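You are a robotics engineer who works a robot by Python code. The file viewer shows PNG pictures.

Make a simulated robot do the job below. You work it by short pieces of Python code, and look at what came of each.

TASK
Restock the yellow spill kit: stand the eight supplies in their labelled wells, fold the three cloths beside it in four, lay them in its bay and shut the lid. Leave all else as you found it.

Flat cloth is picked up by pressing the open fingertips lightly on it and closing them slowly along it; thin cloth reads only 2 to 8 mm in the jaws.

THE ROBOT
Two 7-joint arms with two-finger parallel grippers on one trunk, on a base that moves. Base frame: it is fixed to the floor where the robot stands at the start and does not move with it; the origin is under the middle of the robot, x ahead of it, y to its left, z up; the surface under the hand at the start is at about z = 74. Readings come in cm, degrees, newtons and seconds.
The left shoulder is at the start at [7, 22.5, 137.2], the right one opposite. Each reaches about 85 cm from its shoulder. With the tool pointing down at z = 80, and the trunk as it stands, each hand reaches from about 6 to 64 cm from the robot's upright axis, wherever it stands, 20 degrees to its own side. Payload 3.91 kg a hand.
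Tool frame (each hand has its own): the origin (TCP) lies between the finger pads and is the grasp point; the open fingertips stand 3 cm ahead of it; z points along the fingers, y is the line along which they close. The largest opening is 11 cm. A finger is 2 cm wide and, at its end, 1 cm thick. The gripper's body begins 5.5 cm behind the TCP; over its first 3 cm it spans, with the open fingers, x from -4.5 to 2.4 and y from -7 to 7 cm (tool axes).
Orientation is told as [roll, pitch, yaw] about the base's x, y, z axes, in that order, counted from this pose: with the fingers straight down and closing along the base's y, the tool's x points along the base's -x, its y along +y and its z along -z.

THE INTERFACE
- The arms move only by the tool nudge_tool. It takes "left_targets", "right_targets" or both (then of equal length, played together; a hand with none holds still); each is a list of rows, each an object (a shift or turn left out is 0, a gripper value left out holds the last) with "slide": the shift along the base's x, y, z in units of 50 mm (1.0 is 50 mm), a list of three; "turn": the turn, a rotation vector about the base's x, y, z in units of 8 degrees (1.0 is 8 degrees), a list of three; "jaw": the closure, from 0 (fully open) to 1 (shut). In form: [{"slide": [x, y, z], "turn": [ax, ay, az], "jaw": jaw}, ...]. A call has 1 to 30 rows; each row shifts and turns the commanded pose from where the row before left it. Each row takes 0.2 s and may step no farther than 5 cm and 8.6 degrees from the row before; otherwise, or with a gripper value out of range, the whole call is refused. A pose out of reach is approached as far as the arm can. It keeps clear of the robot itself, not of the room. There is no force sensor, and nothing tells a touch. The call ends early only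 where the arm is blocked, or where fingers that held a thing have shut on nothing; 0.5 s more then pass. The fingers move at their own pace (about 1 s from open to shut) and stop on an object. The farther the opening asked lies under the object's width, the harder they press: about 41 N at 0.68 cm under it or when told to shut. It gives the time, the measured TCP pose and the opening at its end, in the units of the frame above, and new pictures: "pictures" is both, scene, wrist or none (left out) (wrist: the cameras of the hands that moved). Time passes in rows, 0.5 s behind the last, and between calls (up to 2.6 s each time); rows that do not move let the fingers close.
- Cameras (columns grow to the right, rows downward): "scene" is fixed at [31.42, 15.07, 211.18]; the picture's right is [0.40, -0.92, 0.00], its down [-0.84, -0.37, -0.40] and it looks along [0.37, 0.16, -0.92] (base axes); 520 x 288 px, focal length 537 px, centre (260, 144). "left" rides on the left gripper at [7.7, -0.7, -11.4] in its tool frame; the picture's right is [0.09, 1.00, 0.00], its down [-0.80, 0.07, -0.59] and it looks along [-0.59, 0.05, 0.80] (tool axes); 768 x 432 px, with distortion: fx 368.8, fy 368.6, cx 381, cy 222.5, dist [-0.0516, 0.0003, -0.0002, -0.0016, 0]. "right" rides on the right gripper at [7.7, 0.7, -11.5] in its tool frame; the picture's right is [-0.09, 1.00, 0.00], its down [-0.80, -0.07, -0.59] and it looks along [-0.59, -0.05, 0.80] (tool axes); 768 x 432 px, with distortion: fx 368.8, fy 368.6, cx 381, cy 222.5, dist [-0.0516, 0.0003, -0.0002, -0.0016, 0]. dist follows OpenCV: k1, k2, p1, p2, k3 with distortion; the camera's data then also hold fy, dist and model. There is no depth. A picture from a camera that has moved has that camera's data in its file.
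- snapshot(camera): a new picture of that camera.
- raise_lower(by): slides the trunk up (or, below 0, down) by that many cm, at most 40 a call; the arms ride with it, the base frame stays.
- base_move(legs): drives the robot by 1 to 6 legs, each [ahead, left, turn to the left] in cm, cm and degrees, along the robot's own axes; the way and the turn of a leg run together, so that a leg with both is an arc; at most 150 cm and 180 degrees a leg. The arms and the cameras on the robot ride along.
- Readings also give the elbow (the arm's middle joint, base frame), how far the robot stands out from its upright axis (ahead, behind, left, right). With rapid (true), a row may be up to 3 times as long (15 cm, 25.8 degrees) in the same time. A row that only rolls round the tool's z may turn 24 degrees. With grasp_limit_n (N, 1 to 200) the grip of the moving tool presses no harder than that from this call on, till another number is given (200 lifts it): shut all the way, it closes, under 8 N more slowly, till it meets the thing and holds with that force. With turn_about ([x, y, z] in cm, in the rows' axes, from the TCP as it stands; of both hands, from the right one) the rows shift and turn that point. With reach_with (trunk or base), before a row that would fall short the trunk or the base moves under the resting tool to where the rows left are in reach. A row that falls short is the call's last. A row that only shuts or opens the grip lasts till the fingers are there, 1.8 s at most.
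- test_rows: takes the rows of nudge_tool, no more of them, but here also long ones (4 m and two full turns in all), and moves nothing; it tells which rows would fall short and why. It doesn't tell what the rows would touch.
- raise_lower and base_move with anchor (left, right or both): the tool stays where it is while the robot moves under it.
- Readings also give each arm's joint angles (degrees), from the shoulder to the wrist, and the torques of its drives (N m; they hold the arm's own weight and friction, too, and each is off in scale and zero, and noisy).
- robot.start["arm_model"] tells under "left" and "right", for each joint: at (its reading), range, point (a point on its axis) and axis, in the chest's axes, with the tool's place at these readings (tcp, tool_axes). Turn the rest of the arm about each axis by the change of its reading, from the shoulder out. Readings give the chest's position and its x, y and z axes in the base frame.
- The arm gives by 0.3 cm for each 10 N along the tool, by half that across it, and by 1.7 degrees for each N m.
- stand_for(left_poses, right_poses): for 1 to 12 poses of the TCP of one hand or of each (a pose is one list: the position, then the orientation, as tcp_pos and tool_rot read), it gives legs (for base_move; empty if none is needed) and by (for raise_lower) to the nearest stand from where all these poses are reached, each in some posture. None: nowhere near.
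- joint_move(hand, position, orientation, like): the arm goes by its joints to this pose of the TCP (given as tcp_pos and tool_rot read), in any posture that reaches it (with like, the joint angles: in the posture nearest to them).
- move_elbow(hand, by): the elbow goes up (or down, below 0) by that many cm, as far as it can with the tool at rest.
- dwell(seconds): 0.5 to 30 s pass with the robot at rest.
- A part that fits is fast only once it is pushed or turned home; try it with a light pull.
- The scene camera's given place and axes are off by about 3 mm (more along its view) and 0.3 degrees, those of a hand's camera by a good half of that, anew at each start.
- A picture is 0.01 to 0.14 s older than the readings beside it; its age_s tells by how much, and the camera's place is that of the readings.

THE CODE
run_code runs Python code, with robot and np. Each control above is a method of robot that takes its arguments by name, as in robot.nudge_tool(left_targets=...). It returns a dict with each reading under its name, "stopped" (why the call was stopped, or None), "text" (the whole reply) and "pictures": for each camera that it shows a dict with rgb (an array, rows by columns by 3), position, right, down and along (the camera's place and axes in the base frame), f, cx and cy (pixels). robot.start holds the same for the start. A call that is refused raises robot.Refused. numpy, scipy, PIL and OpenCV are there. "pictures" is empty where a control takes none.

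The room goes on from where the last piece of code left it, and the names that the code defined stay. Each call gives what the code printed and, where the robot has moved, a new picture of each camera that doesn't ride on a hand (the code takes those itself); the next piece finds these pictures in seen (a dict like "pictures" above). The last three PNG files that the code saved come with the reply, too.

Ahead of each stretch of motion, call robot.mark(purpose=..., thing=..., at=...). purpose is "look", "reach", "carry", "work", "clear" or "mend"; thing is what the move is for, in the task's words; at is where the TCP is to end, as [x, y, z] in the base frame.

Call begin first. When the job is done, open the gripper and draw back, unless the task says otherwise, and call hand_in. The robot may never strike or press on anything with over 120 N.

Request:
begin()

```text
The code runs in /workdir/runs/start0.
time: 0.0
left_tcp_pos: [36.25, 37.77, 107.99]
left_tool_rot: [-0.1, 0.0, 0.0]
left_opening: 11.02
left_joint angles: [-22.7, 112.5, 5.1, 122.2, -63.0, 7.5, 129.6]
left_joint torques: [8.38, 9.84, 5.06, -1.69, -0.04, 0.02, -0.12]
left_elbow: [13.3, 50.2, 147.1]
right_tcp_pos: [37.47, -2.56, 101.58]
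right_tool_rot: [-0.1, 0.0, 0.0]
right_opening: 11.02
right_joint angles: [1.9, 0.8, -34.8, 113.9, 4.0, -115.0, 31.2]
right_joint torques: [7.53, -4.34, 0.38, 7.35, 0.11, 0.06, 0.08]
right_elbow: [9.6, -21.8, 107.3]
trunk travel left (down, up): [-86.7, 7.3]
robot x, y, heading: [0.13, -0.24, 0.1]
stands out: [43.0, 26.0, 58.0, 29.0]
chest position: [0.37, 0.25, 137.17]
chest axes: [[1.0, 0.0, -0.0027], [0.0, 1.0, -0.0018], [0.0027, 0.0018, 1.0]]
at 0 s; pictures: scene
```

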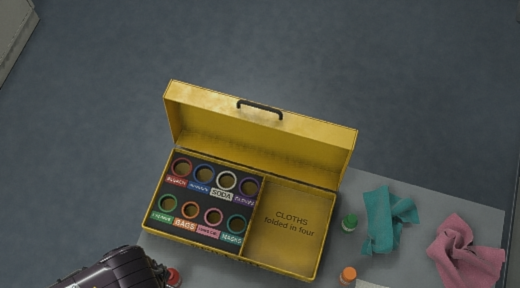

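```python
import numpy as np, cv2, json
from PIL import Image
print(robot.start.keys())
print(json.dumps(robot.start['arm_model'],default=str))
P={}
for c in ['scene','left','right']:
    r=robot.snapshot(camera=c)
    p=r['pictures'][c]; P[c]=p
    print(c,{k:v for k,v in p.items() if k!='rgb'})
    im=Image.fromarray(p['rgb'])
    if c=='scene': im=im.resize((1560,864),Image.LANCZOS)
    else: im=im.resize((1536,864),Image.LANCZOS)
    im.save(f'{c}0.png')
```

```text
dict_keys(['stopped', 'text', 'time', 'left_tcp_pos', 'left_tool_rot', 'left_opening', 'left_joint angles', 'left_joint torques', 'left_elbow', 'right_tcp_pos', 'right_tool_rot', 'right_opening', 'right_joint angles', 'right_joint torques', 'right_elbow', 'trunk travel left (down, up)', 'robot x, y, heading', 'stands out', 'chest position', 'chest axes', 'pictures', 'arm_model'])
{"left": {"at": [-22.75, 112.46, 5.14, 122.24, -62.95, 7.55, 129.64], "range": [[-66.0, 170.0], [-23.0, 147.0], [-147.0, 147.0], [2.0, 144.0], [-84.0, 84.0], [-115.0, 115.0], [-172.0, 172.0]], "point": [[6.63, 15.25, 0.06], [6.63, 22.25, 0.08], [7.95, 30.57, 3.27], [12.93, 49.89, 10.1], [34.9, 36.57, -2.4], [35.56, 37.34, -9.83], [35.59, 37.35, -15.33]], "axis": [[0.0, -1.0, -0.0018], [0.9233, 0.0007, -0.3842], [-0.1468, -0.9235, -0.3544], [-0.2709, 0.3821, -0.8835], [-0.6317, -0.7631, -0.1364], [-0.7701, 0.6379, -0.0026], [-0.0053, -0.0022, 1.0]], "slides": [false, false, false, false, false, false, false], "tcp": [35.66, 37.38, -28.83], "tool_axes": [[-1.0, -0.0001, -0.0053], [-0.0001, 1.0, 0.0022], [0.0053, 0.0022, -1.0]]}, "right": {"at": [1.9, 0.75, -34.85, 113.95, 3.97, -115.01, 31.24], "range": [[-66.0, 170.0], [-23.0, 147.0], [-147.0, 147.0], [2.0, 144.0], [-84.0, 84.0], [-115.0, 115.0], [-172.0, 172.0]], "point": [[6.63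, -15.75, 0.01], [6.63, -22.75, 0.0], [6.95, -22.85, -9.0], [9.34, -21.94, -29.94], [31.03, -6.49, -19.59], [36.83, -2.97, -16.38], [36.85, -2.96, -21.88]], "axis": [[0.0, -1.0, -0.0018], [-0.9994, 0.0001, -0.0359], [0.0359, -0.0114, -0.9993], [0.5707, -0.8206, 0.0298], [0.3658, 0.2215, -0.904], [0.5184, -0.8552, 0.0002], [0.0047, 0.0026, -1.0]], "slides": [false, false, false, false, false, false, false], "tcp": [36.92, -2.92, -35.38], "tool_axes": [[-1.0, 0.0004, -0.0047], [0.0004, 1.0, 0.0026], [0.0047, 0.0026, -1.0]]}}
scene {'position': array([ 31.42,  15.07, 211.18]), 'right': array([ 0.4003, -0.9164,  0.    ]), 'down': array([-0.8405, -0.3672, -0.3985]), 'along': array([ 0.3652,  0.1595, -0.9172]), 'f': 537.4, 'cx': 260.0, 'cy': 144.0, 'age_s': 0.016}
left {'position': array([ 28.43,  37.11, 119.43]), 'right': array([-0.0875,  0.9962, -0.0012]), 'down': array([0.8017, 0.0711, 0.5935]), 'along': array([ 0.5913,  0.0509, -0.8048]), 'f': 368.8, 'cx': 381.0, 'cy': 222.5, 'fy': 368.6, 'dist': array([-0.0516,  0.0003, -0.0002, -0.0016,  0.    ]), 'model': 'radial', 'age_s': 0.044}
right {'position': array([ 29.71,  -1.94, 113.09]), 'right': array([ 0.089 ,  0.9961, -0.0012]), 'down': array([ 0.8019, -0.0709,  0.5933]), 'along': array([ 0.5908, -0.0537, -0.805 ]), 'f': 368.8, 'cx': 381.0, 'cy': 222.5, 'fy': 368.6, 'dist': array([-0.0516,  0.0003, -0.0002, -0.0016,  0.    ]), 'model': 'radial', 'age_s': 0.039}
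at 0 s; pictures: scene0.png, left0.png, right0.png
```

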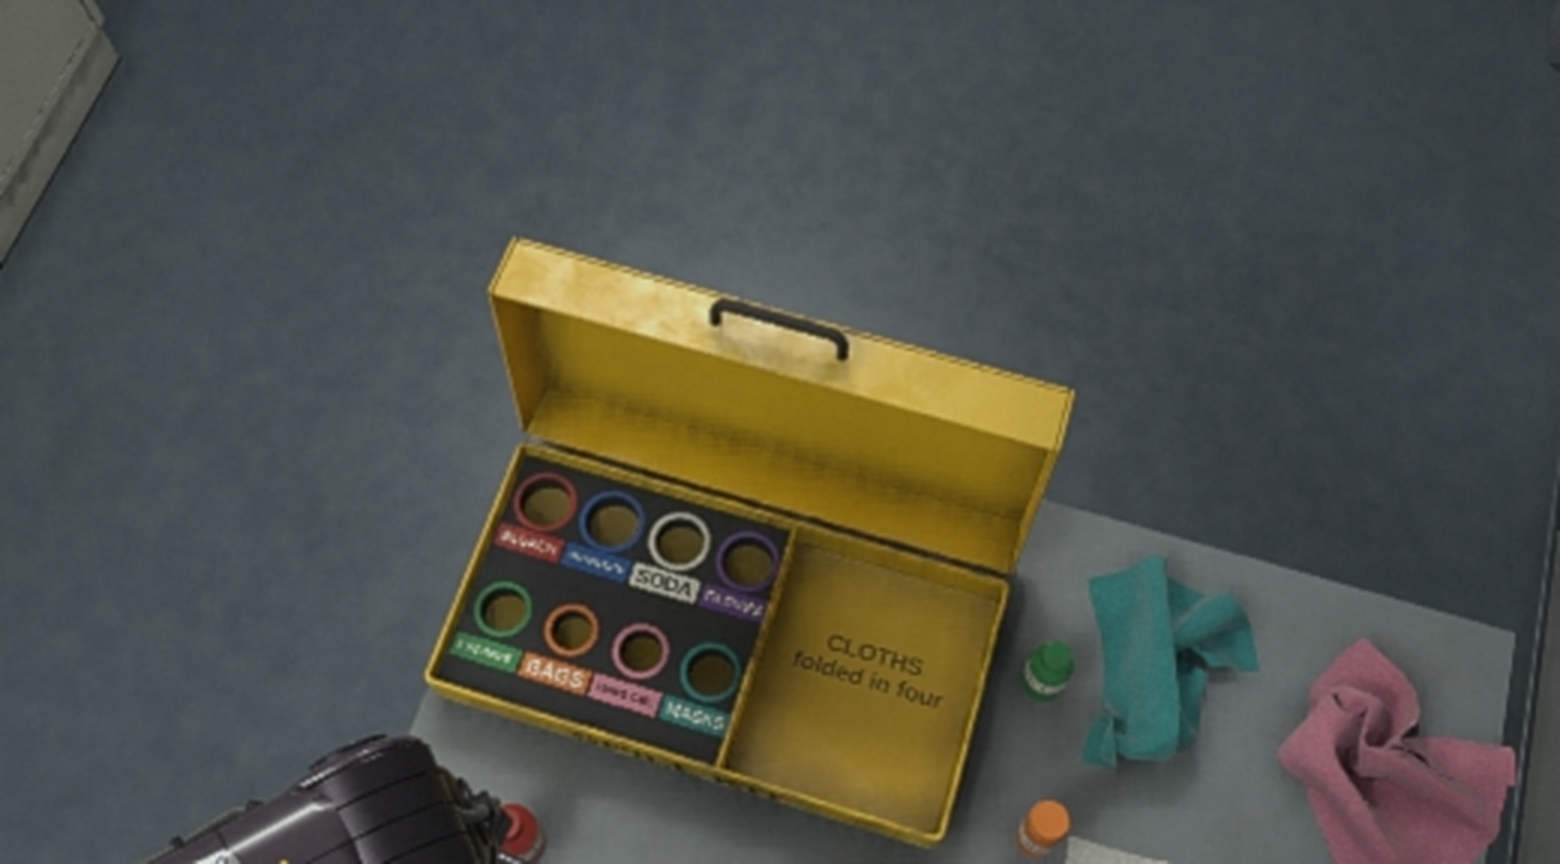

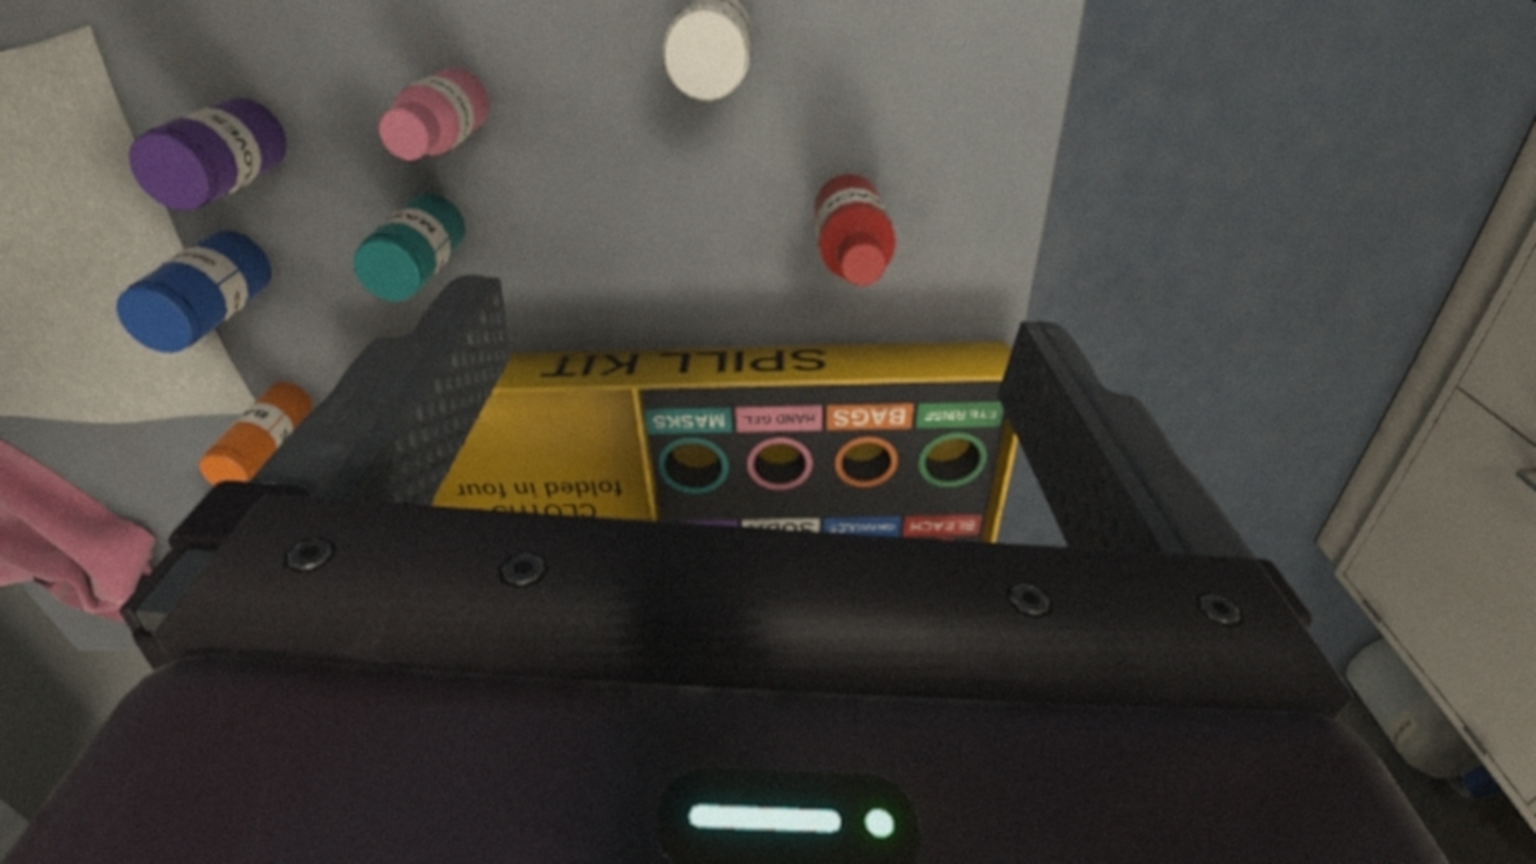

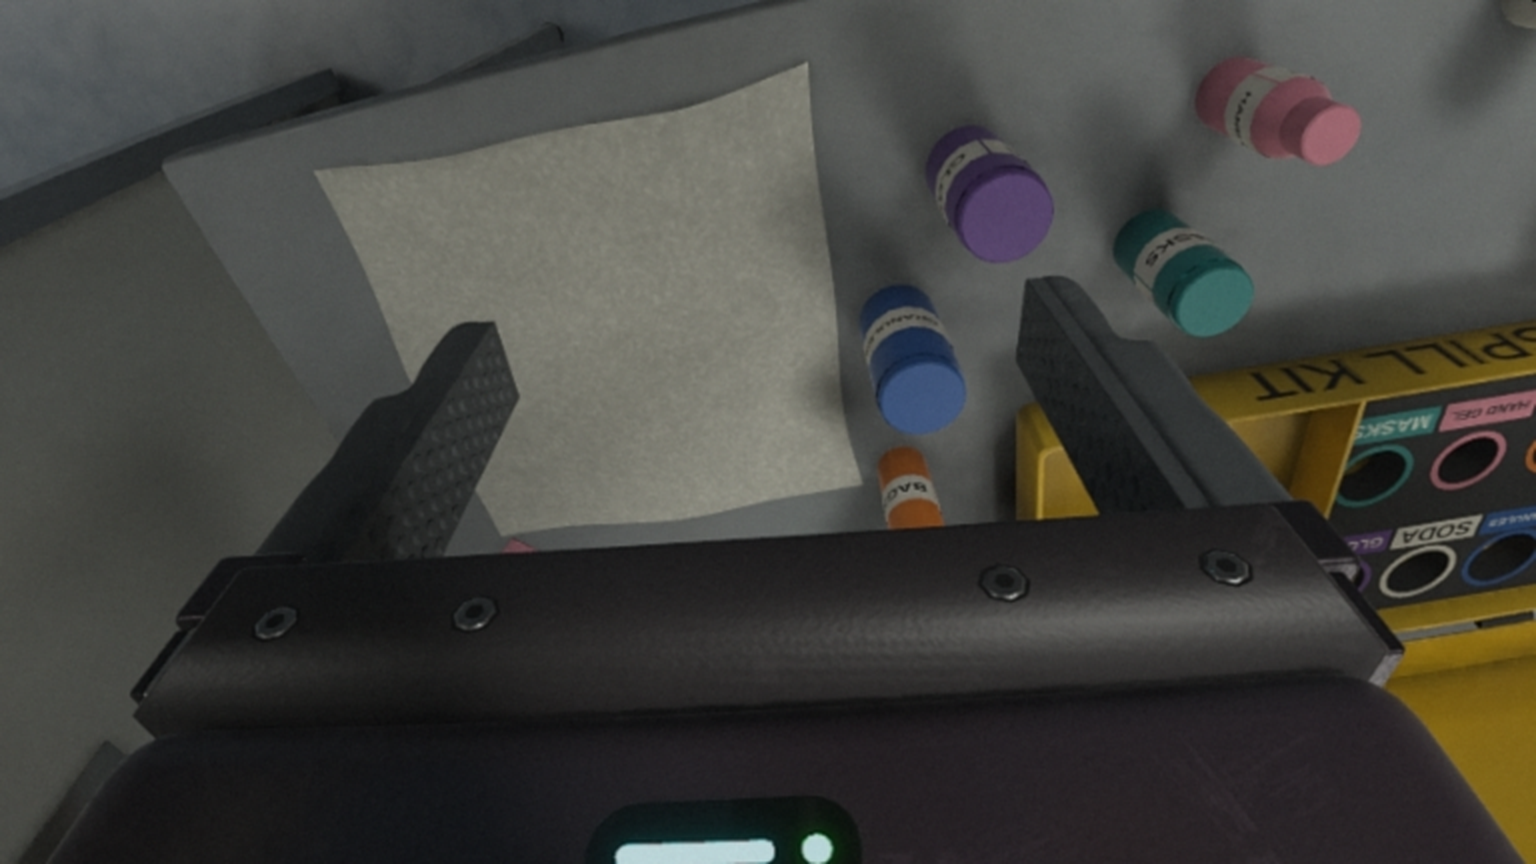

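```python
from PIL import ImageDraw
from scipy.spatial.transform import Rotation as Rot
from scipy.optimize import least_squares
def KD(p):
    K=np.array([[p['f'],0,p['cx']],[0,p.get('fy',p['f']),p['cy']],[0,0,1.]])
    D=np.array(p.get('dist',np.zeros(5)),float)
    return K,D
def Rc(p):
    R=np.array([p['right'],p['down'],p['along']],float)
    u,s,vt=np.linalg.svd(R); return u@vt
def ray(p,u,v):
    K,D=KD(p)
    xy=cv2.undistortPoints(np.array([[[u,v]]],float),K,D)[0,0]
    d=Rc(p).T@np.array([xy[0],xy[1],1.]); return np.array(p['position'],float),d/np.linalg.norm(d)
def atz(p,u,v,z):
    o,d=ray(p,u,v); return o+d*(z-o[2])/d[2]
def proj(p,X):
    X=np.atleast_2d(np.array(X,float)); K,D=KD(p)
    c=(X-p['position'])@Rc(p).T
    x=c[:,0]/c[:,2]; y=c[:,1]/c[:,2]; r2=x*x+y*y
    k=1+D[0]*r2+D[1]*r2*r2+D[4]*r2**3
    xd=x*k+2*D[2]*x*y+D[3]*(r2+2*x*x); yd=y*k+D[2]*(r2+2*y*y)+2*D[3]*x*y
    uv=np.stack([K[0,0]*xd+K[0,2],K[1,1]*yd+K[1,2]],1)
    uv[(c[:,2]<=0)|(r2>4)]=-1e4
    return uv
def tri(obs):
    A=np.zeros((3,3));b=np.zeros(3)
    for p,u,v in obs:
        o,d=ray(p,u,v); M=np.eye(3)-np.outer(d,d);A+=M;b+=M@o
    X=np.linalg.solve(A,b)
    return X,[np.round(proj(p,X)[0]-[u,v],1) for p,u,v in obs]
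def topmap(p,z,x0,x1,y0,y1,s=12,grid=5):
    # up = +x, left = +y
    H=int((x1-x0)*s);W=int((y1-y0)*s)
    xs=x1-(np.arange(H)+.5)/s; ys=y1-(np.arange(W)+.5)/s
    X=np.stack(np.meshgrid(xs,ys,indexing='ij'),-1).reshape(-1,2)
    uv=proj(p,np.c_[X,np.full(len(X),z)]).reshape(H,W,2).astype(np.float32)
    im=Image.fromarray(cv2.remap(p['rgb'],uv[...,0],uv[...,1],cv2.INTER_CUBIC))
    if grid:
        d=ImageDraw.Draw(im,'RGBA')
        for x in np.arange(np.ceil(x0/grid)*grid,x1,grid):
            d.line([(0,(x1-x)*s),(W,(x1-x)*s)],fill=(255,255,255,50)); d.text((2,(x1-x)*s),f'{x:.0f}',fill=(255,255,0,255))
        for y in np.arange(np.ceil(y0/grid)*grid,y1,grid):
            d.line([((y1-y)*s,0),((y1-y)*s,H)],fill=(255,255,255,50)); d.text(((y1-y)*s+2,2),f'{y:.0f}',fill=(255,255,0,255))
    return im
for c in P: topmap(P[c],74,10,100,-50,65,s=11).save(f'top_{c}.png')
S,L,R=P['scene'],P['left'],P['right']
h=lambda u,v,k=2:((u+.5)/k-.5,(v+.5)/k-.5)
for n,l,r in [('purple',(171,170),(1004,214)),('blue',(157,318),(920,394)),('teal',(389,266),(1211,298)),('pink',(409,130),(1328,133)),('cl1',(92,27),(808,62)),('cl2',(259,405),(862,484))]:
    print(n,tri([(L,*h(*l)),(R,*h(*r))]))
print('red',tri([(L,*h(863,264)),(S,*h(520,822,3))]))
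print('orange',tri([(L,*h(222,468)),(S,*h(1050,820,3))]))
print('w masks',tri([(L,*h(694,465)),(S,*h(711,672,3)),(R,*h(1372,476))]))
print('w gel',tri([(L,*h(780,463)),(S,*h(641,651,3)),(R,*h(1468,460))]))
print('w soda',tri([(S,*h(680,541,3)),(R,*h(1418,571))]))
```

```text
purple (array([41.30766036,  7.54780349, 81.56890771]), [array([-0., -0.]), array([-0. ,  0.1])])
blue (array([49.80367358,  4.05326284, 82.26393226]), [array([-0. ,  0.4]), array([ 0. , -0.5])])
teal (array([46.07703945, 17.94405818, 81.37598481]), [array([-0.,  1.]), array([ 0.1, -1.1])])
pink (array([38.5103254 , 20.68203563, 82.02970803]), [array([0., 1.]), array([ 0.2, -1.2])])
cl1 (array([35.82347482, -0.31060312, 73.93103384]), [array([-0.1, -0.5]), array([0. , 0.5])])
cl2 (array([61.61172708,  1.94111214, 74.26062263]), [array([-0.4,  2.2]), array([ 0.1, -2.5])])
red (array([44.08635772, 43.7723245 , 80.14783935]), [array([-2.9, -0.9]), array([-1.2, -0.8])])
orange (array([60.49733254,  4.62898886, 82.68922271]), [array([1. , 0.9]), array([0.2, 0.7])])
w masks (array([61.99650706, 34.99193039, 77.05423836]), [array([0. , 1.3]), array([-0.2,  0.3]), array([-0.6, -0.8])])
w gel (array([61.23759637, 41.2392752 , 77.09442907]), [array([0.1, 1.3]), array([-0.2,  0.4]), array([-0.8, -0.7])])
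w soda (array([71.63573841, 42.3914443 , 77.27033165]), [array([-0.2,  0.1]), array([-0.4,  0.3])])
at 0 s; pictures: top_scene.png, top_left.png, top_right.png
```

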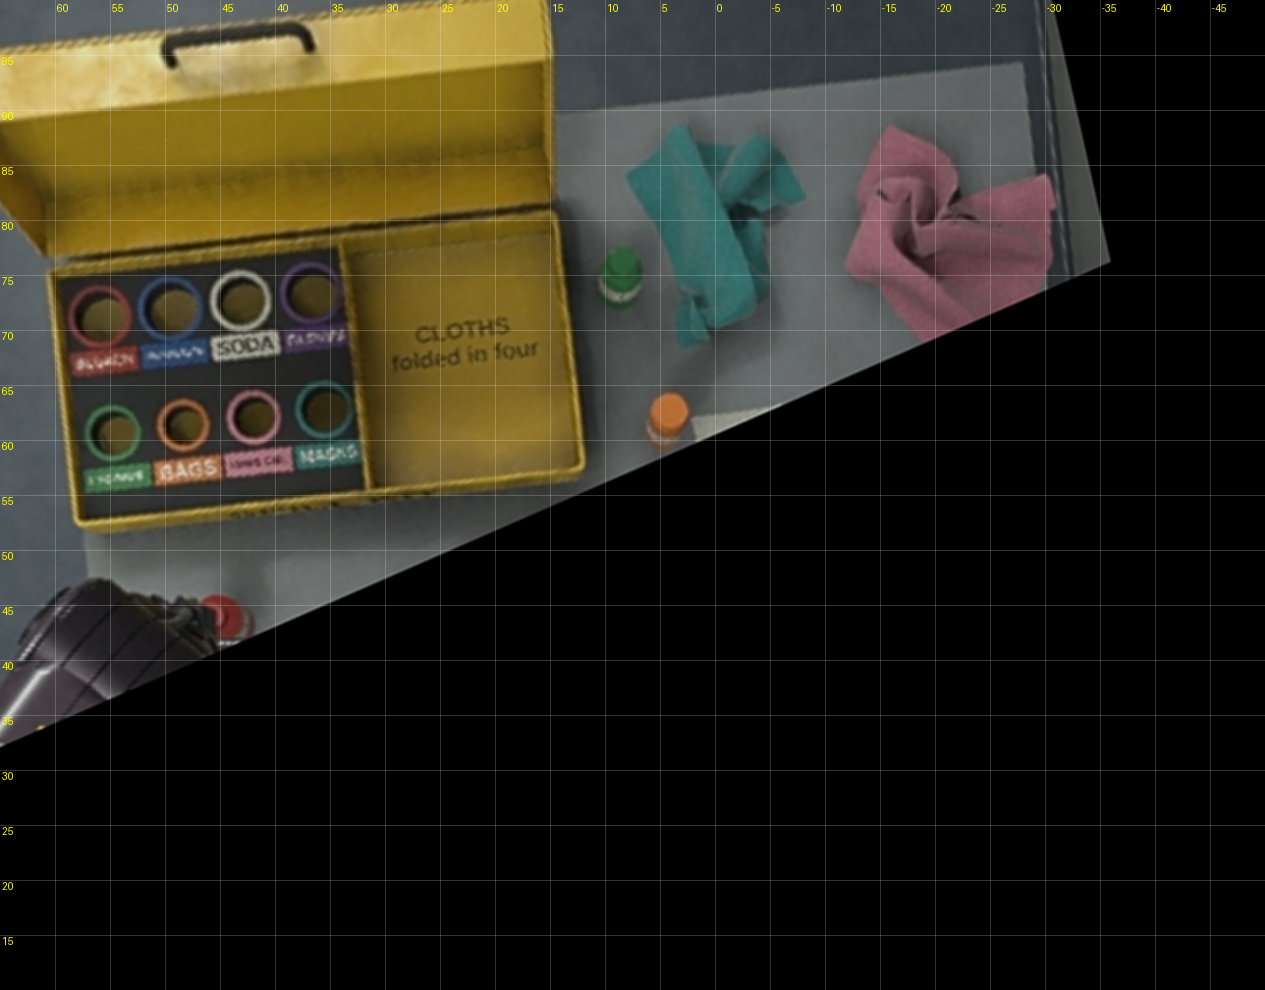

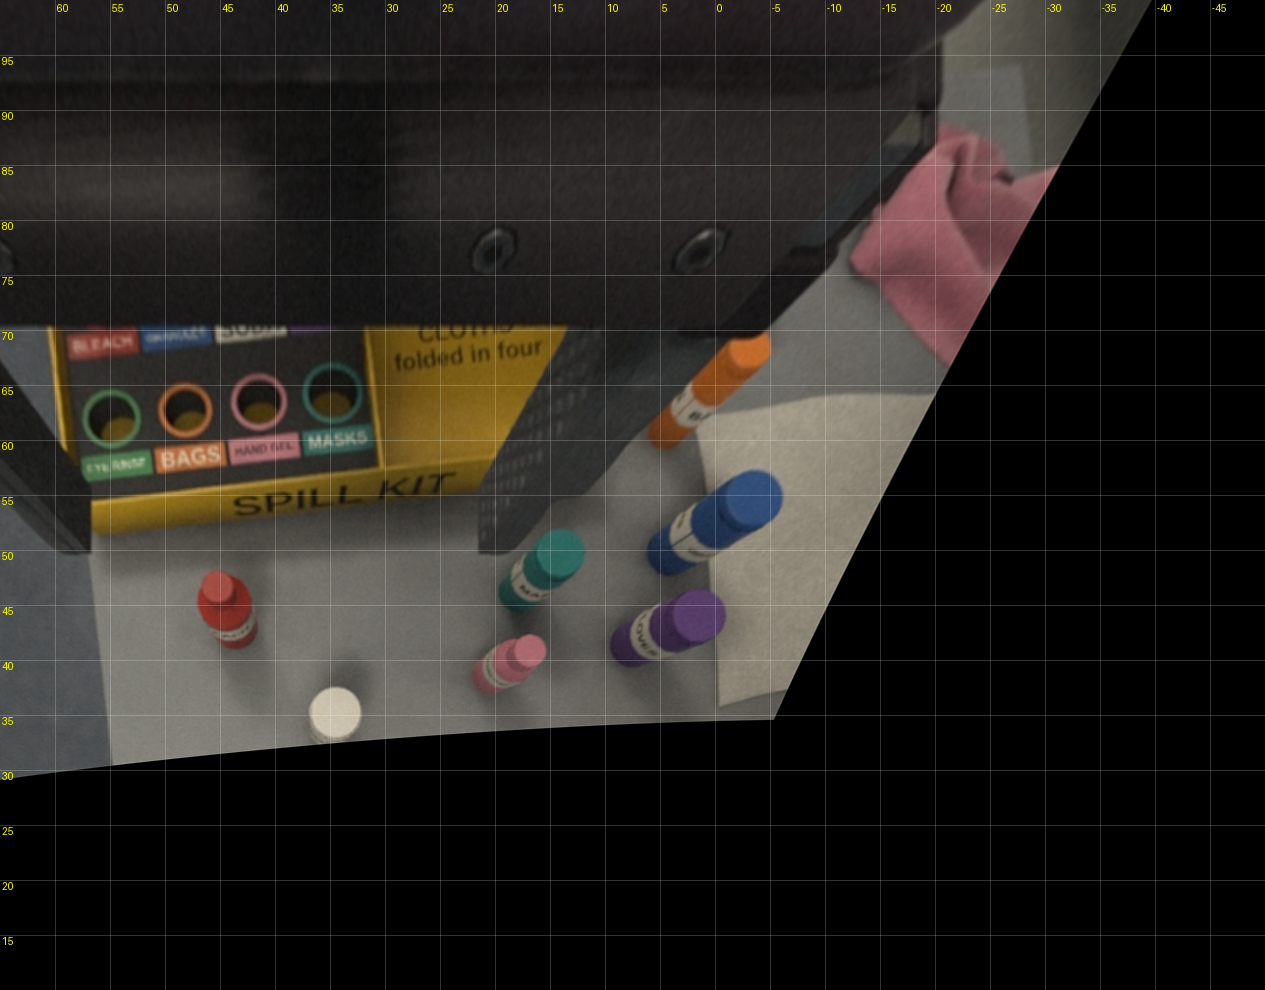

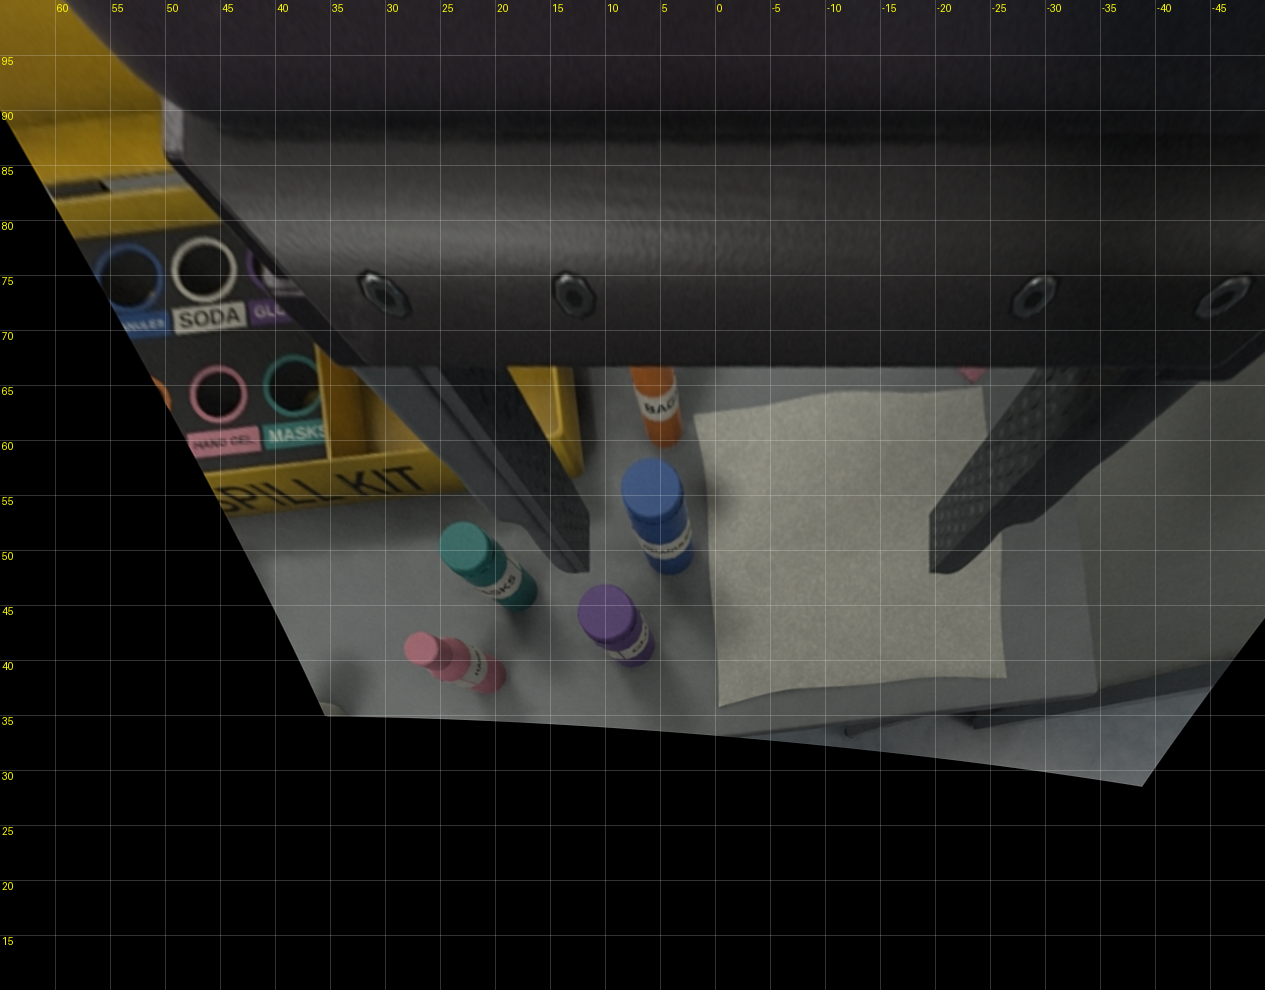

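```python
np.set_printoptions(precision=2,suppress=True,linewidth=160)
print('post foot',atz(R,*h(333,80),0),'leg foot',atz(R,*h(557,32),0))
print('post dirs',[atz(R,*h(0,218),z) for z in (40,60,70,80)])
print('scene strip',atz(S,*h(1555,440,3),0),atz(S,*h(1518,860,3),0))
print('table corners',atz(R,*h(165,165),74),atz(S,*h(1514,633,3),74),atz(L,*h(1083,2),74),atz(L,*h(1030,310),74),atz(R,*h(800,2),74))
def crop(p,u0,v0,u1,v1,k=6,g=1.0):
    a=p['rgb'][v0:v1,u0:u1].astype(float)
    a=(255*(a/255)**g).astype(np.uint8)
    return Image.fromarray(a).resize(((u1-u0)*k,(v1-v0)*k),Image.BICUBIC)
# average several still frames to cut the grain
def snap(c,n=4):
    ps=[robot.snapshot(camera=c)['pictures'][c] for i in range(n)]
    p=dict(ps[-1]); p['rgb']=np.mean([q['rgb'].astype(float) for q in ps],0).round().astype(np.uint8); return p
S,L,R=snap('scene',8),snap('left',8),snap('right',8)
S0,L0,R0=S,L,R
crop(S,130,70,380,288,6,0.8).save('a.png')
crop(L,300,0,540,280,5,0.8).save('b.png')
crop(S,330,160,520,288,8,0.8).save('c.png')
print(robot.dwell.__doc__)
```

```text
post foot [ 42.77 -64.67   0.  ] leg foot [ 40.26 -31.16   0.  ]
post dirs [array([ 46.43, -84.48,  40.  ]), array([ 41.86, -61.89,  60.  ]), array([ 39.57, -50.6 ,  70.  ]), array([ 37.28, -39.31,  80.  ])]
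scene strip [158.67 -49.75   0.  ] [ 98.65 -58.58   0.  ]
table corners [ 37.14 -34.51  74.  ] [ 94.28 -27.89  74.  ] [30.53 54.7  74.  ] [48.8 57.1 74. ] [33.17 -0.53 74.  ]
None
at 0 s; pictures: a.png, b.png, c.png
```

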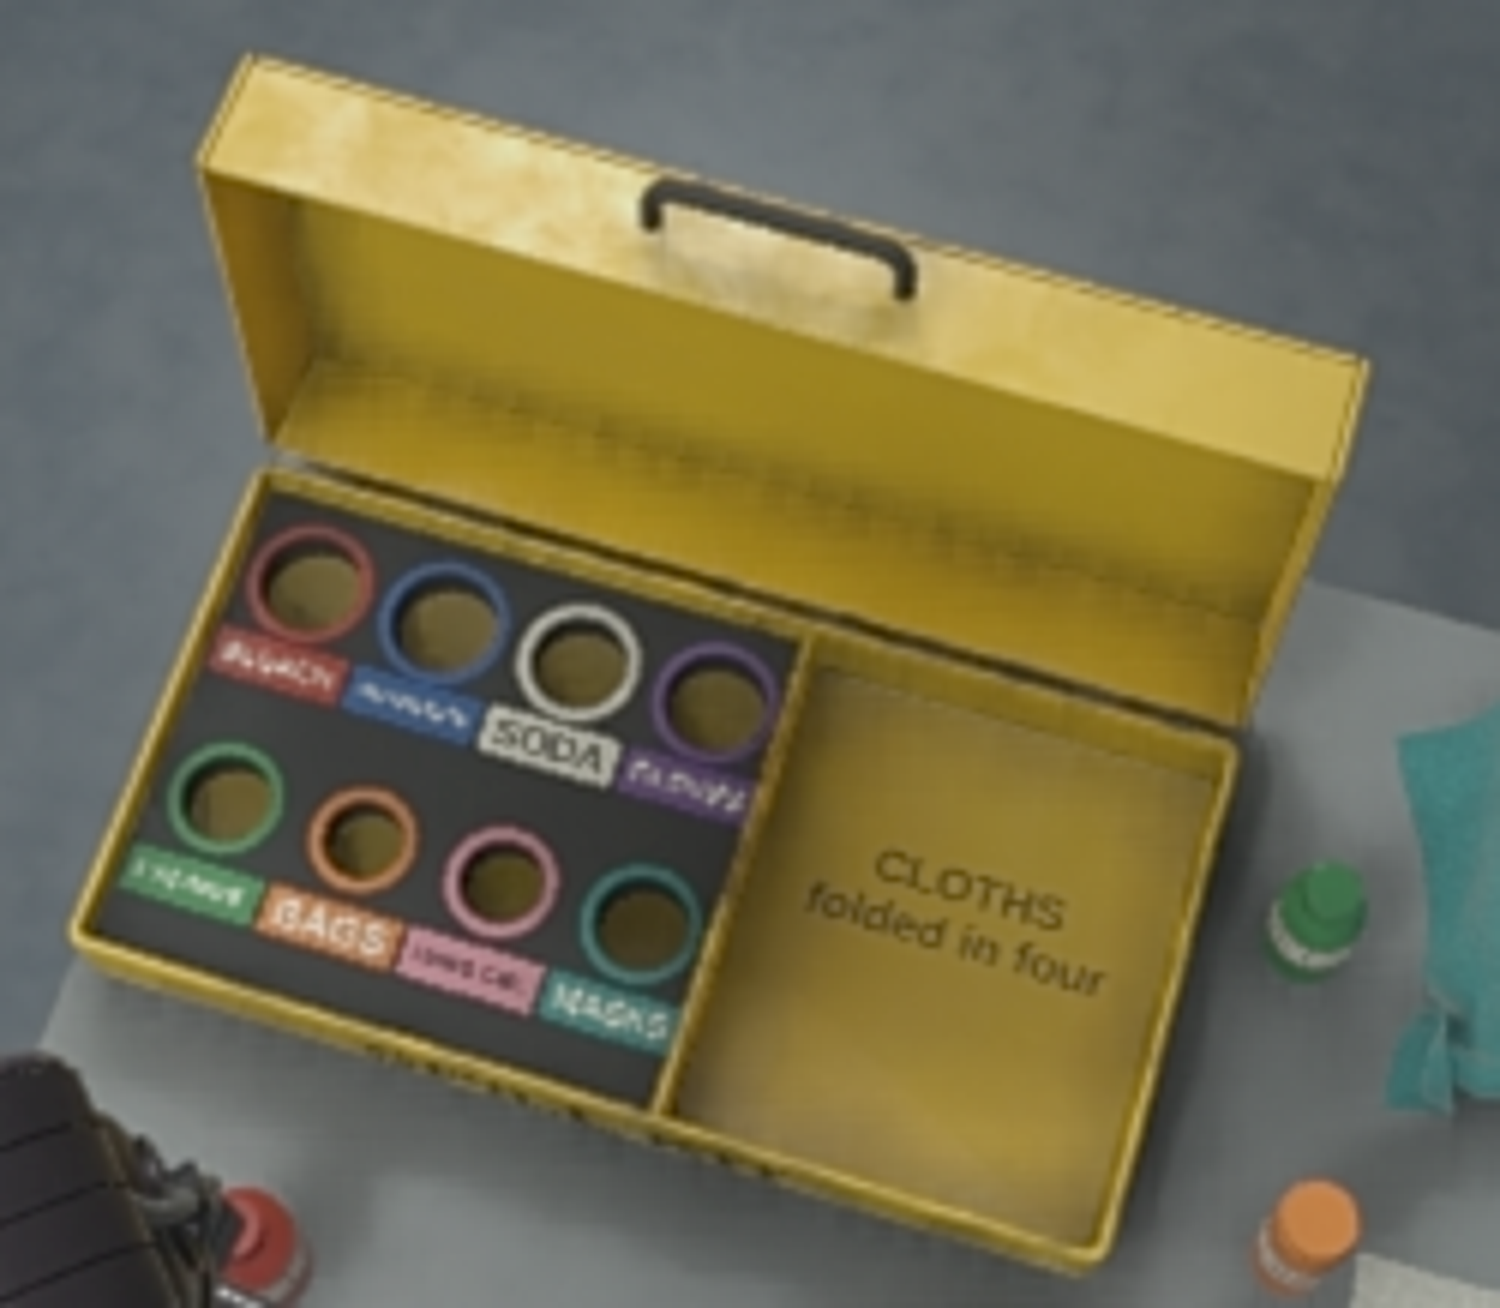

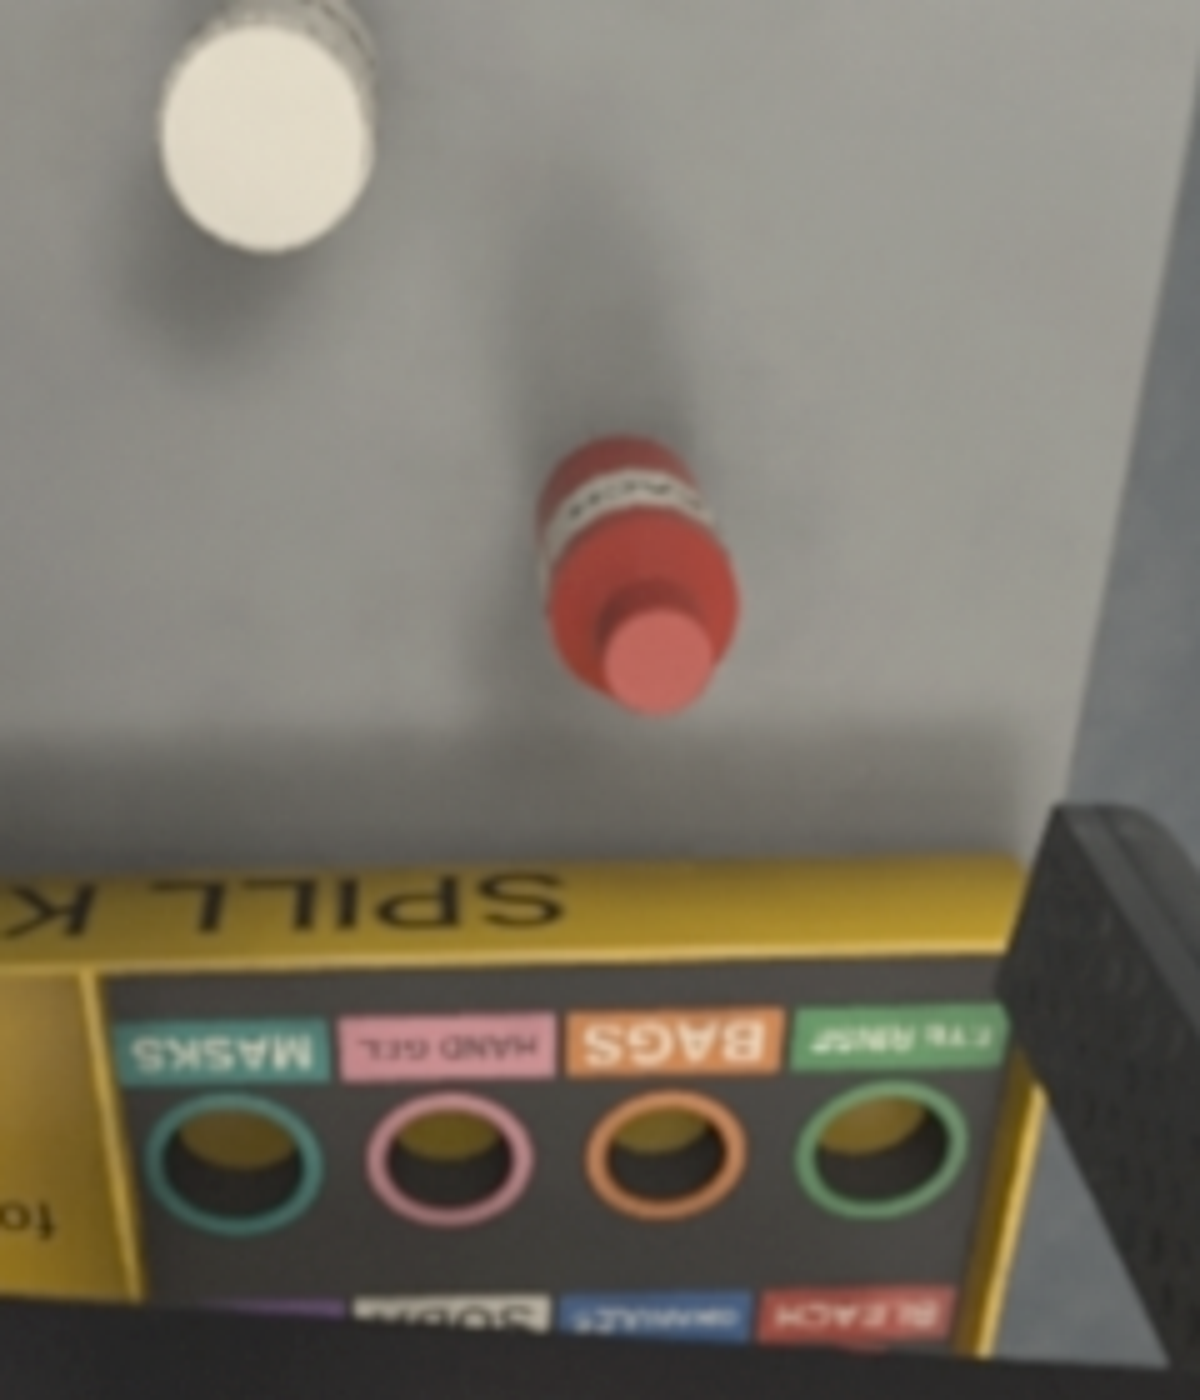

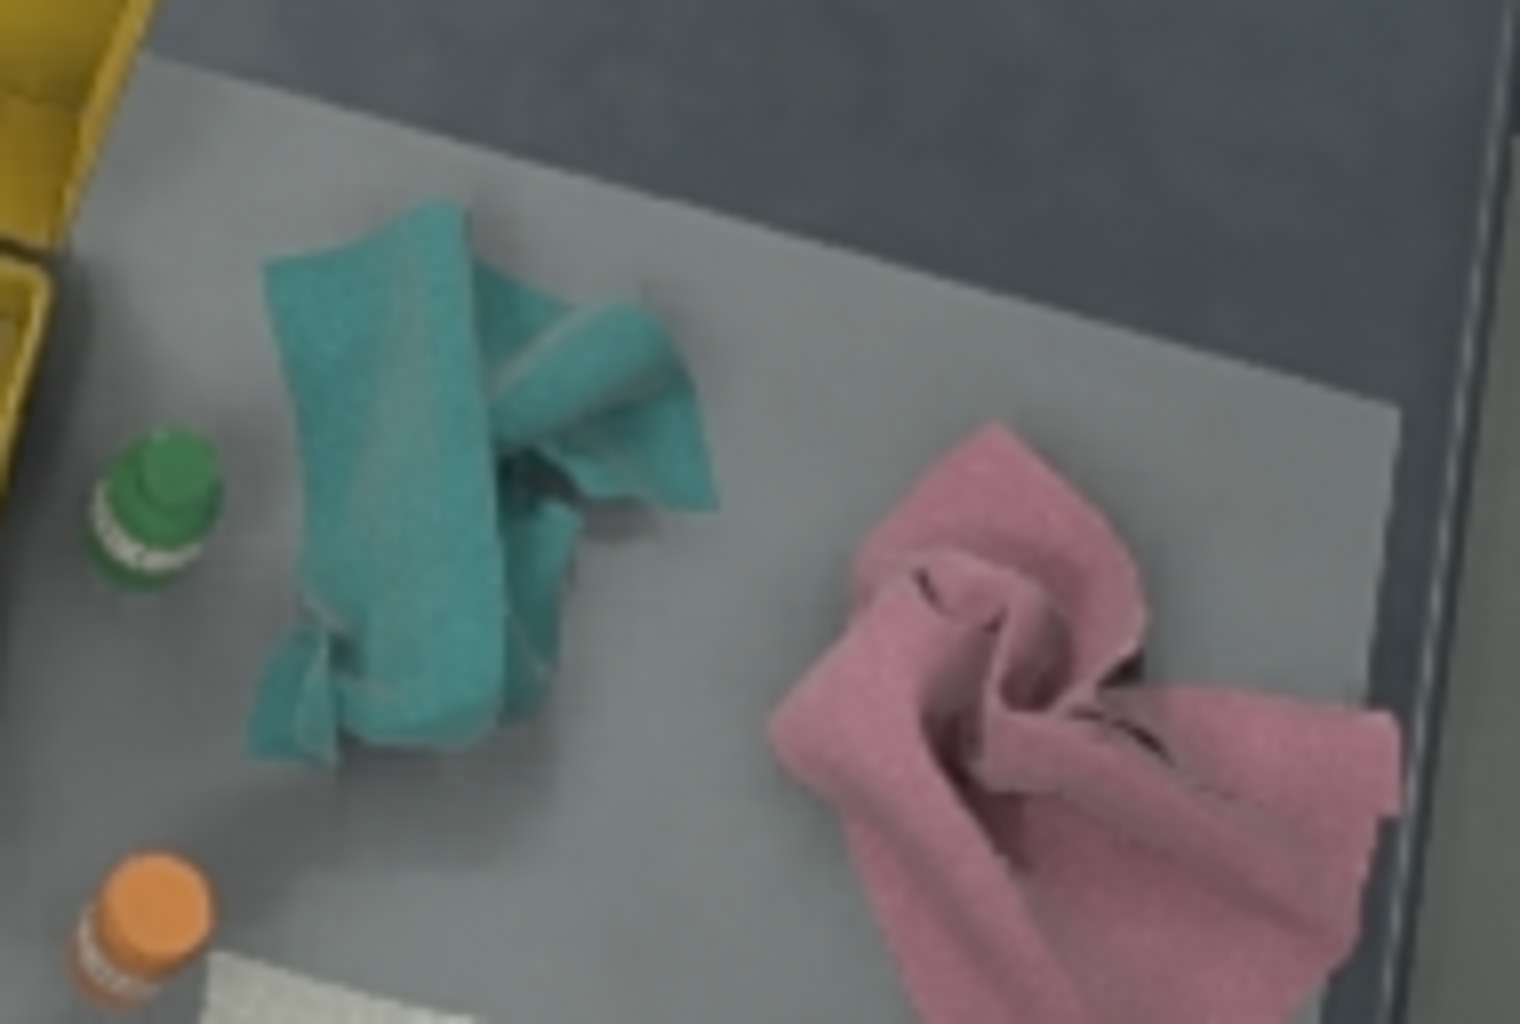

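```python
from scipy.ndimage import map_coordinates, gaussian_filter
from scipy.optimize import minimize
def samp(img,uv):
    return np.stack([map_coordinates(img[...,k],[uv[:,1],uv[:,0]],order=1,mode='nearest') for k in range(3)],1)
TH=np.linspace(0,2*np.pi,90,endpoint=False)
def circ(c,r,th=TH): return np.c_[c[0]+r*np.cos(th),c[1]+r*np.sin(th),np.full(len(th),c[2])]
def fit_ring(p,c0,r0,z):
    img=p['rgb'].astype(float)
    def f(x):
        c=[x[0],x[1],z]
        m=samp(img,proj(p,circ(c,x[2]))).max(1); o=samp(img,proj(p,circ(c,x[2]+.45))).max(1); i=samp(img,proj(p,circ(c,x[2]-.45))).max(1)
        return -np.mean(m-.5*o-.5*i)
    best=min((minimize(f,[c0[0]+dx,c0[1]+dy,r0],method='Nelder-Mead',options=dict(initial_simplex=np.array([c0[0]+dx,c0[1]+dy,r0])+np.r_[np.zeros((1,3)),np.eye(3)*.15],xatol=.005,fatol=.01)) for dx in(-.3,.3) for dy in(-.3,.3)),key=lambda r:r.fun)
    return best.x,-best.fun
apx={'red':(310,585),'blue':(445,622),'white':(578,660),'purple':(716,700),'green':(225,797),'orange':(362,839),'pink':(502,882),'teal':(641,923)}
WS={}
for n,(u,v) in apx.items():
    c0=atz(S,130+(u+.5)/6-.5,70+(v+.5)/6-.5,77.1)
    x,s=fit_ring(S,c0,2.4,77.1); WS[n]=x
    out=f'{n} scene {x} {s:.0f}'
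    if n in('green','orange','pink','teal'): out+=' left %s %.0f'%fit_ring(L,c0,x[2],77.1)
    if n in('white','blue','pink','teal'): out+=' right %s %.0f'%fit_ring(R,c0,x[2],77.1)
    print(out)
a6=lambda u,v:(130+(u+.5)/6-.5,70+(v+.5)/6-.5)
b5=lambda u,v:(300+(u+.5)/5-.5,(v+.5)/5-.5)
print('divider front',tri([(S,*a6(660,1112)),(L,*b5(88,972))]))
print('front right top',tri([(S,*a6(1100,1255)),(R,*h(1040,452))]))
for n,uv in dict(FL=(78,935),BL=(262,470),BR=(1235,742),FR=(1100,1255),divB=(812,632),divF=(660,1112)).items(): print(n,atz(S,*a6(*uv),77.6))
# kinematics
AM=robot.start['arm_model']
def fk(hand,q,full=False):
    m=AM[hand]; Rm=np.eye(3); t=np.zeros(3); pts=[]
    for i in range(7):
        a=np.array(m['axis'][i]);a=a/np.linalg.norm(a); pt=np.array(m['point'][i])
        pts.append(Rm@pt+t)
        Ri=Rot.from_rotvec(a*np.radians(q[i]-m['at'][i])).as_matrix()
        t=t+Rm@(pt-Ri@pt); Rm=Rm@Ri
    pos=Rm@np.array(m['tcp'])+t; Rt=Rm@np.array(m['tool_axes']).T
    return (pos,Rt,np.array(pts)) if full else (pos,Rt)
for hd in AM:
    pts=np.array(AM[hd]['point']); print(np.linalg.norm(np.diff(pts,axis=0),axis=1))
def pose(x,y,z,pitch=0,yaw=6.4): return [x,y,z,0,pitch,yaw]
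print(robot.stand_for(left_poses=[pose(69.5,55,82),pose(73,9,81),pose(34.5,35,81),pose(41,7,81),pose(72.3,36,82)])['text'])
print(robot.stand_for(left_poses=[pose(69.5,55,82,-20),pose(73,9,81,-20),pose(34.5,35,81,-20),pose(41,7,81,-20),pose(72.3,36,82,-20)])['text'])
```

```text
red scene [70.32 55.01  2.53] 34
blue scene [71.02 48.72  2.65] 32 right [71.12 48.91  2.64] 32
white scene [71.72 42.48  2.43] 83 right [71.84 42.58  2.46] 92
purple scene [72.4  36.25  2.52] 23
green scene [59.96 53.83  2.24] 44 left [59.62 53.64  2.23] 57
orange scene [60.66 47.58  2.04] 72 left [60.35 47.4   2.03] 91
pink scene [61.36 41.31  2.13] 75 left [61.08 41.16  2.13] 87 right [61.41 41.4   2.15] 94
teal scene [62.07 35.09  2.32] 35 left [61.79 34.91  2.33] 38 right [62.14 35.07  2.36] 47
divider front (array([54.96, 30.89, 77.95]), [array([-0.1, -0.1]), array([-0.2, -0.1])])
front right top (array([56.71, 12.02, 78.8 ]), [array([ 0.4, -0.1]), array([ 0.8, -0.5])])
FL [51.97 56.62 77.6 ]
BL [74.17 59.32 77.6 ]
BR [79.65 14.69 77.6 ]
FR [56.88 12.08 77.6 ]
divB [76.96 33.54 77.6 ]
divF [55.01 30.91 77.6 ]
[ 7.    9.01 21.09 28.57  7.5   5.5 ]
[ 7.    9.01 21.1  28.57  7.51  5.5 ]
legs: [[30.0, 0.0, 0.0]]
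by: -10.0
legs: [[22.5, 0.0, 0.0]]
by: -10.0
at 0 s; pictures: scene
```

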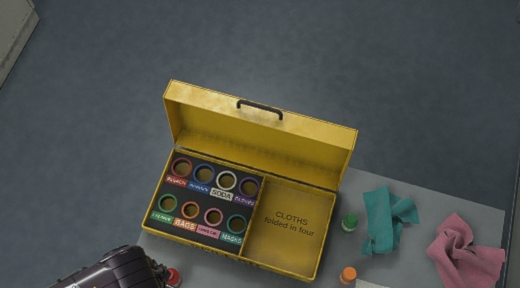

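```python
R0T=np.diag([-1.,1,-1])
def RM(rpy): return Rot.from_euler('xyz',rpy,degrees=True).as_matrix()@R0T
def RPY(M): return Rot.from_matrix(M@R0T.T).as_euler('xyz',degrees=True)
def Rz(a): return Rot.from_euler('z',a,degrees=True).as_matrix()
def ik(hand,pos,Rt,base,q0=None,n=6,margin=4):
    # base=(x,y,heading,chest z)
    B=Rz(base[2]); p=B.T@(np.array(pos,float)-[base[0],base[1],base[3]]); Rr=B.T@Rt
    rg=np.array(AM[hand]['range']); lo,hi=rg[:,0]+margin,rg[:,1]-margin
    def res(q):
        a,b=fk(hand,q); return np.r_[a-p,Rot.from_matrix(b@Rr.T).as_rotvec()*20]
    rs=np.random.RandomState(0);best=None
    for i in range(n):
        s=np.clip(q0 if (i==0 and q0 is not None) else rs.uniform(lo,hi)*.7,lo+.1,hi-.1)
        r=least_squares(res,s,bounds=(lo,hi),max_nfev=40)
        e=np.linalg.norm(r.fun)
        if best is None or e<best[0]: best=(e,r.x)
        if e<.05: break
    return best
T={'wred':(70.2,55,82),'wred_up':(70.2,55,91),'wpur':(72.3,36.2,82),'wpur_up':(72.3,36.2,91),'green':(72.5,9,80.5),'green_up':(72.5,9,90),'white':(34,35,81),'purple':(41.3,7.5,80.5),'pink':(38.5,20.7,81)}
qL=np.array(AM['left']['at'])
for base in [(10,10,6.4,122),(12,8,6.4,122),(12,8,6.4,117),(10,14,6.4,117)]:
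    for pit in (0,-15,-25):
        print(base,pit,{n:round(ik('left',v,RM([0,pit,6.4]),base,qL,2)[0],1) for n,v in T.items()})
```

```text
(10, 10, 6.4, 122) 0 {'wred': np.float64(0.0), 'wred_up': np.float64(0.0), 'wpur': np.float64(0.0), 'wpur_up': np.float64(0.0), 'green': np.float64(1.9), 'green_up': np.float64(1.6), 'white': np.float64(0.0), 'purple': np.float64(1.0), 'pink': np.float64(0.1)}
(10, 10, 6.4, 122) -15 {'wred': np.float64(0.0), 'wred_up': np.float64(0.0), 'wpur': np.float64(0.0), 'wpur_up': np.float64(0.0), 'green': np.float64(0.0), 'green_up': np.float64(0.4), 'white': np.float64(0.0), 'purple': np.float64(0.0), 'pink': np.float64(0.0)}
(10, 10, 6.4, 122) -25 {'wred': np.float64(0.0), 'wred_up': np.float64(0.0), 'wpur': np.float64(1.5), 'wpur_up': np.float64(0.0), 'green': np.float64(0.0), 'green_up': np.float64(0.0), 'white': np.float64(0.2), 'purple': np.float64(0.0), 'pink': np.float64(0.0)}
(12, 8, 6.4, 122) 0 {'wred': np.float64(0.0), 'wred_up': np.float64(0.0), 'wpur': np.float64(0.0), 'wpur_up': np.float64(0.0), 'green': np.float64(0.0), 'green_up': np.float64(1.4), 'white': np.float64(0.0), 'purple': np.float64(0.0), 'pink': np.float64(1.0)}
(12, 8, 6.4, 122) -15 {'wred': np.float64(0.0), 'wred_up': np.float64(0.0), 'wpur': np.float64(0.0), 'wpur_up': np.float64(0.0), 'green': np.float64(0.0), 'green_up': np.float64(0.2), 'white': np.float64(0.2), 'purple': np.float64(0.1), 'pink': np.float64(0.0)}
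(12, 8, 6.4, 122) -25 {'wred': np.float64(0.0), 'wred_up': np.float64(0.0), 'wpur': np.float64(3.7), 'wpur_up': np.float64(0.0), 'green': np.float64(0.0), 'green_up': np.float64(0.0), 'white': np.float64(0.7), 'purple': np.float64(0.0), 'pink': np.float64(0.0)}
(12, 8, 6.4, 117) 0 {'wred': np.float64(0.0), 'wred_up': np.float64(0.6), 'wpur': np.float64(0.9), 'wpur_up': np.float64(1.1), 'green': np.float64(0.8), 'green_up': np.float64(1.4), 'white': np.float64(0.2), 'purple': np.float64(1.3), 'pink': np.float64(0.2)}
(12, 8, 6.4, 117) -15 {'wred': np.float64(0.0), 'wred_up': np.float64(0.0), 'wpur': np.float64(0.0), 'wpur_up': np.float64(0.2), 'green': np.float64(0.0), 'green_up': np.float64(0.6), 'white': np.float64(2.8), 'purple': np.float64(0.0), 'pink': np.float64(0.0)}
(12, 8, 6.4, 117) -25 {'wred': np.float64(0.0), 'wred_up': np.float64(0.2), 'wpur': np.float64(0.0), 'wpur_up': np.float64(0.0), 'green': np.float64(2.8), 'green_up': np.float64(0.0), 'white': np.float64(3.8), 'purple': np.float64(0.0), 'pink': np.float64(0.0)}
(10, 14, 6.4, 117) 0 {'wred': np.float64(0.1), 'wred_up': np.float64(0.0), 'wpur': np.float64(0.0), 'wpur_up': np.float64(0.2), 'green': np.float64(3.5), 'green_up': np.float64(6.0), 'white': np.float64(0.3), 'purple': np.float64(0.7), 'pink': np.float64(0.9)}
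(10, 14, 6.4, 117) -15 {'wred': np.float64(0.0), 'wred_up': np.float64(0.0), 'wpur': np.float64(1.5), 'wpur_up': np.float64(0.0), 'green': np.float64(0.3), 'green_up': np.float64(0.9), 'white': np.float64(1.8), 'purple': np.float64(0.0), 'pink': np.float64(0.1)}
(10, 14, 6.4, 117) -25 {'wred': np.float64(0.0), 'wred_up': np.float64(0.0), 'wpur': np.float64(3.6), 'wpur_up': np.float64(0.0), 'green': np.float64(0.0), 'green_up': np.float64(0.0), 'white': np.float64(2.8), 'purple': np.float64(0.0), 'pink': np.float64(0.0)}
at 0 s; pictures: none, as the robot has not moved
```

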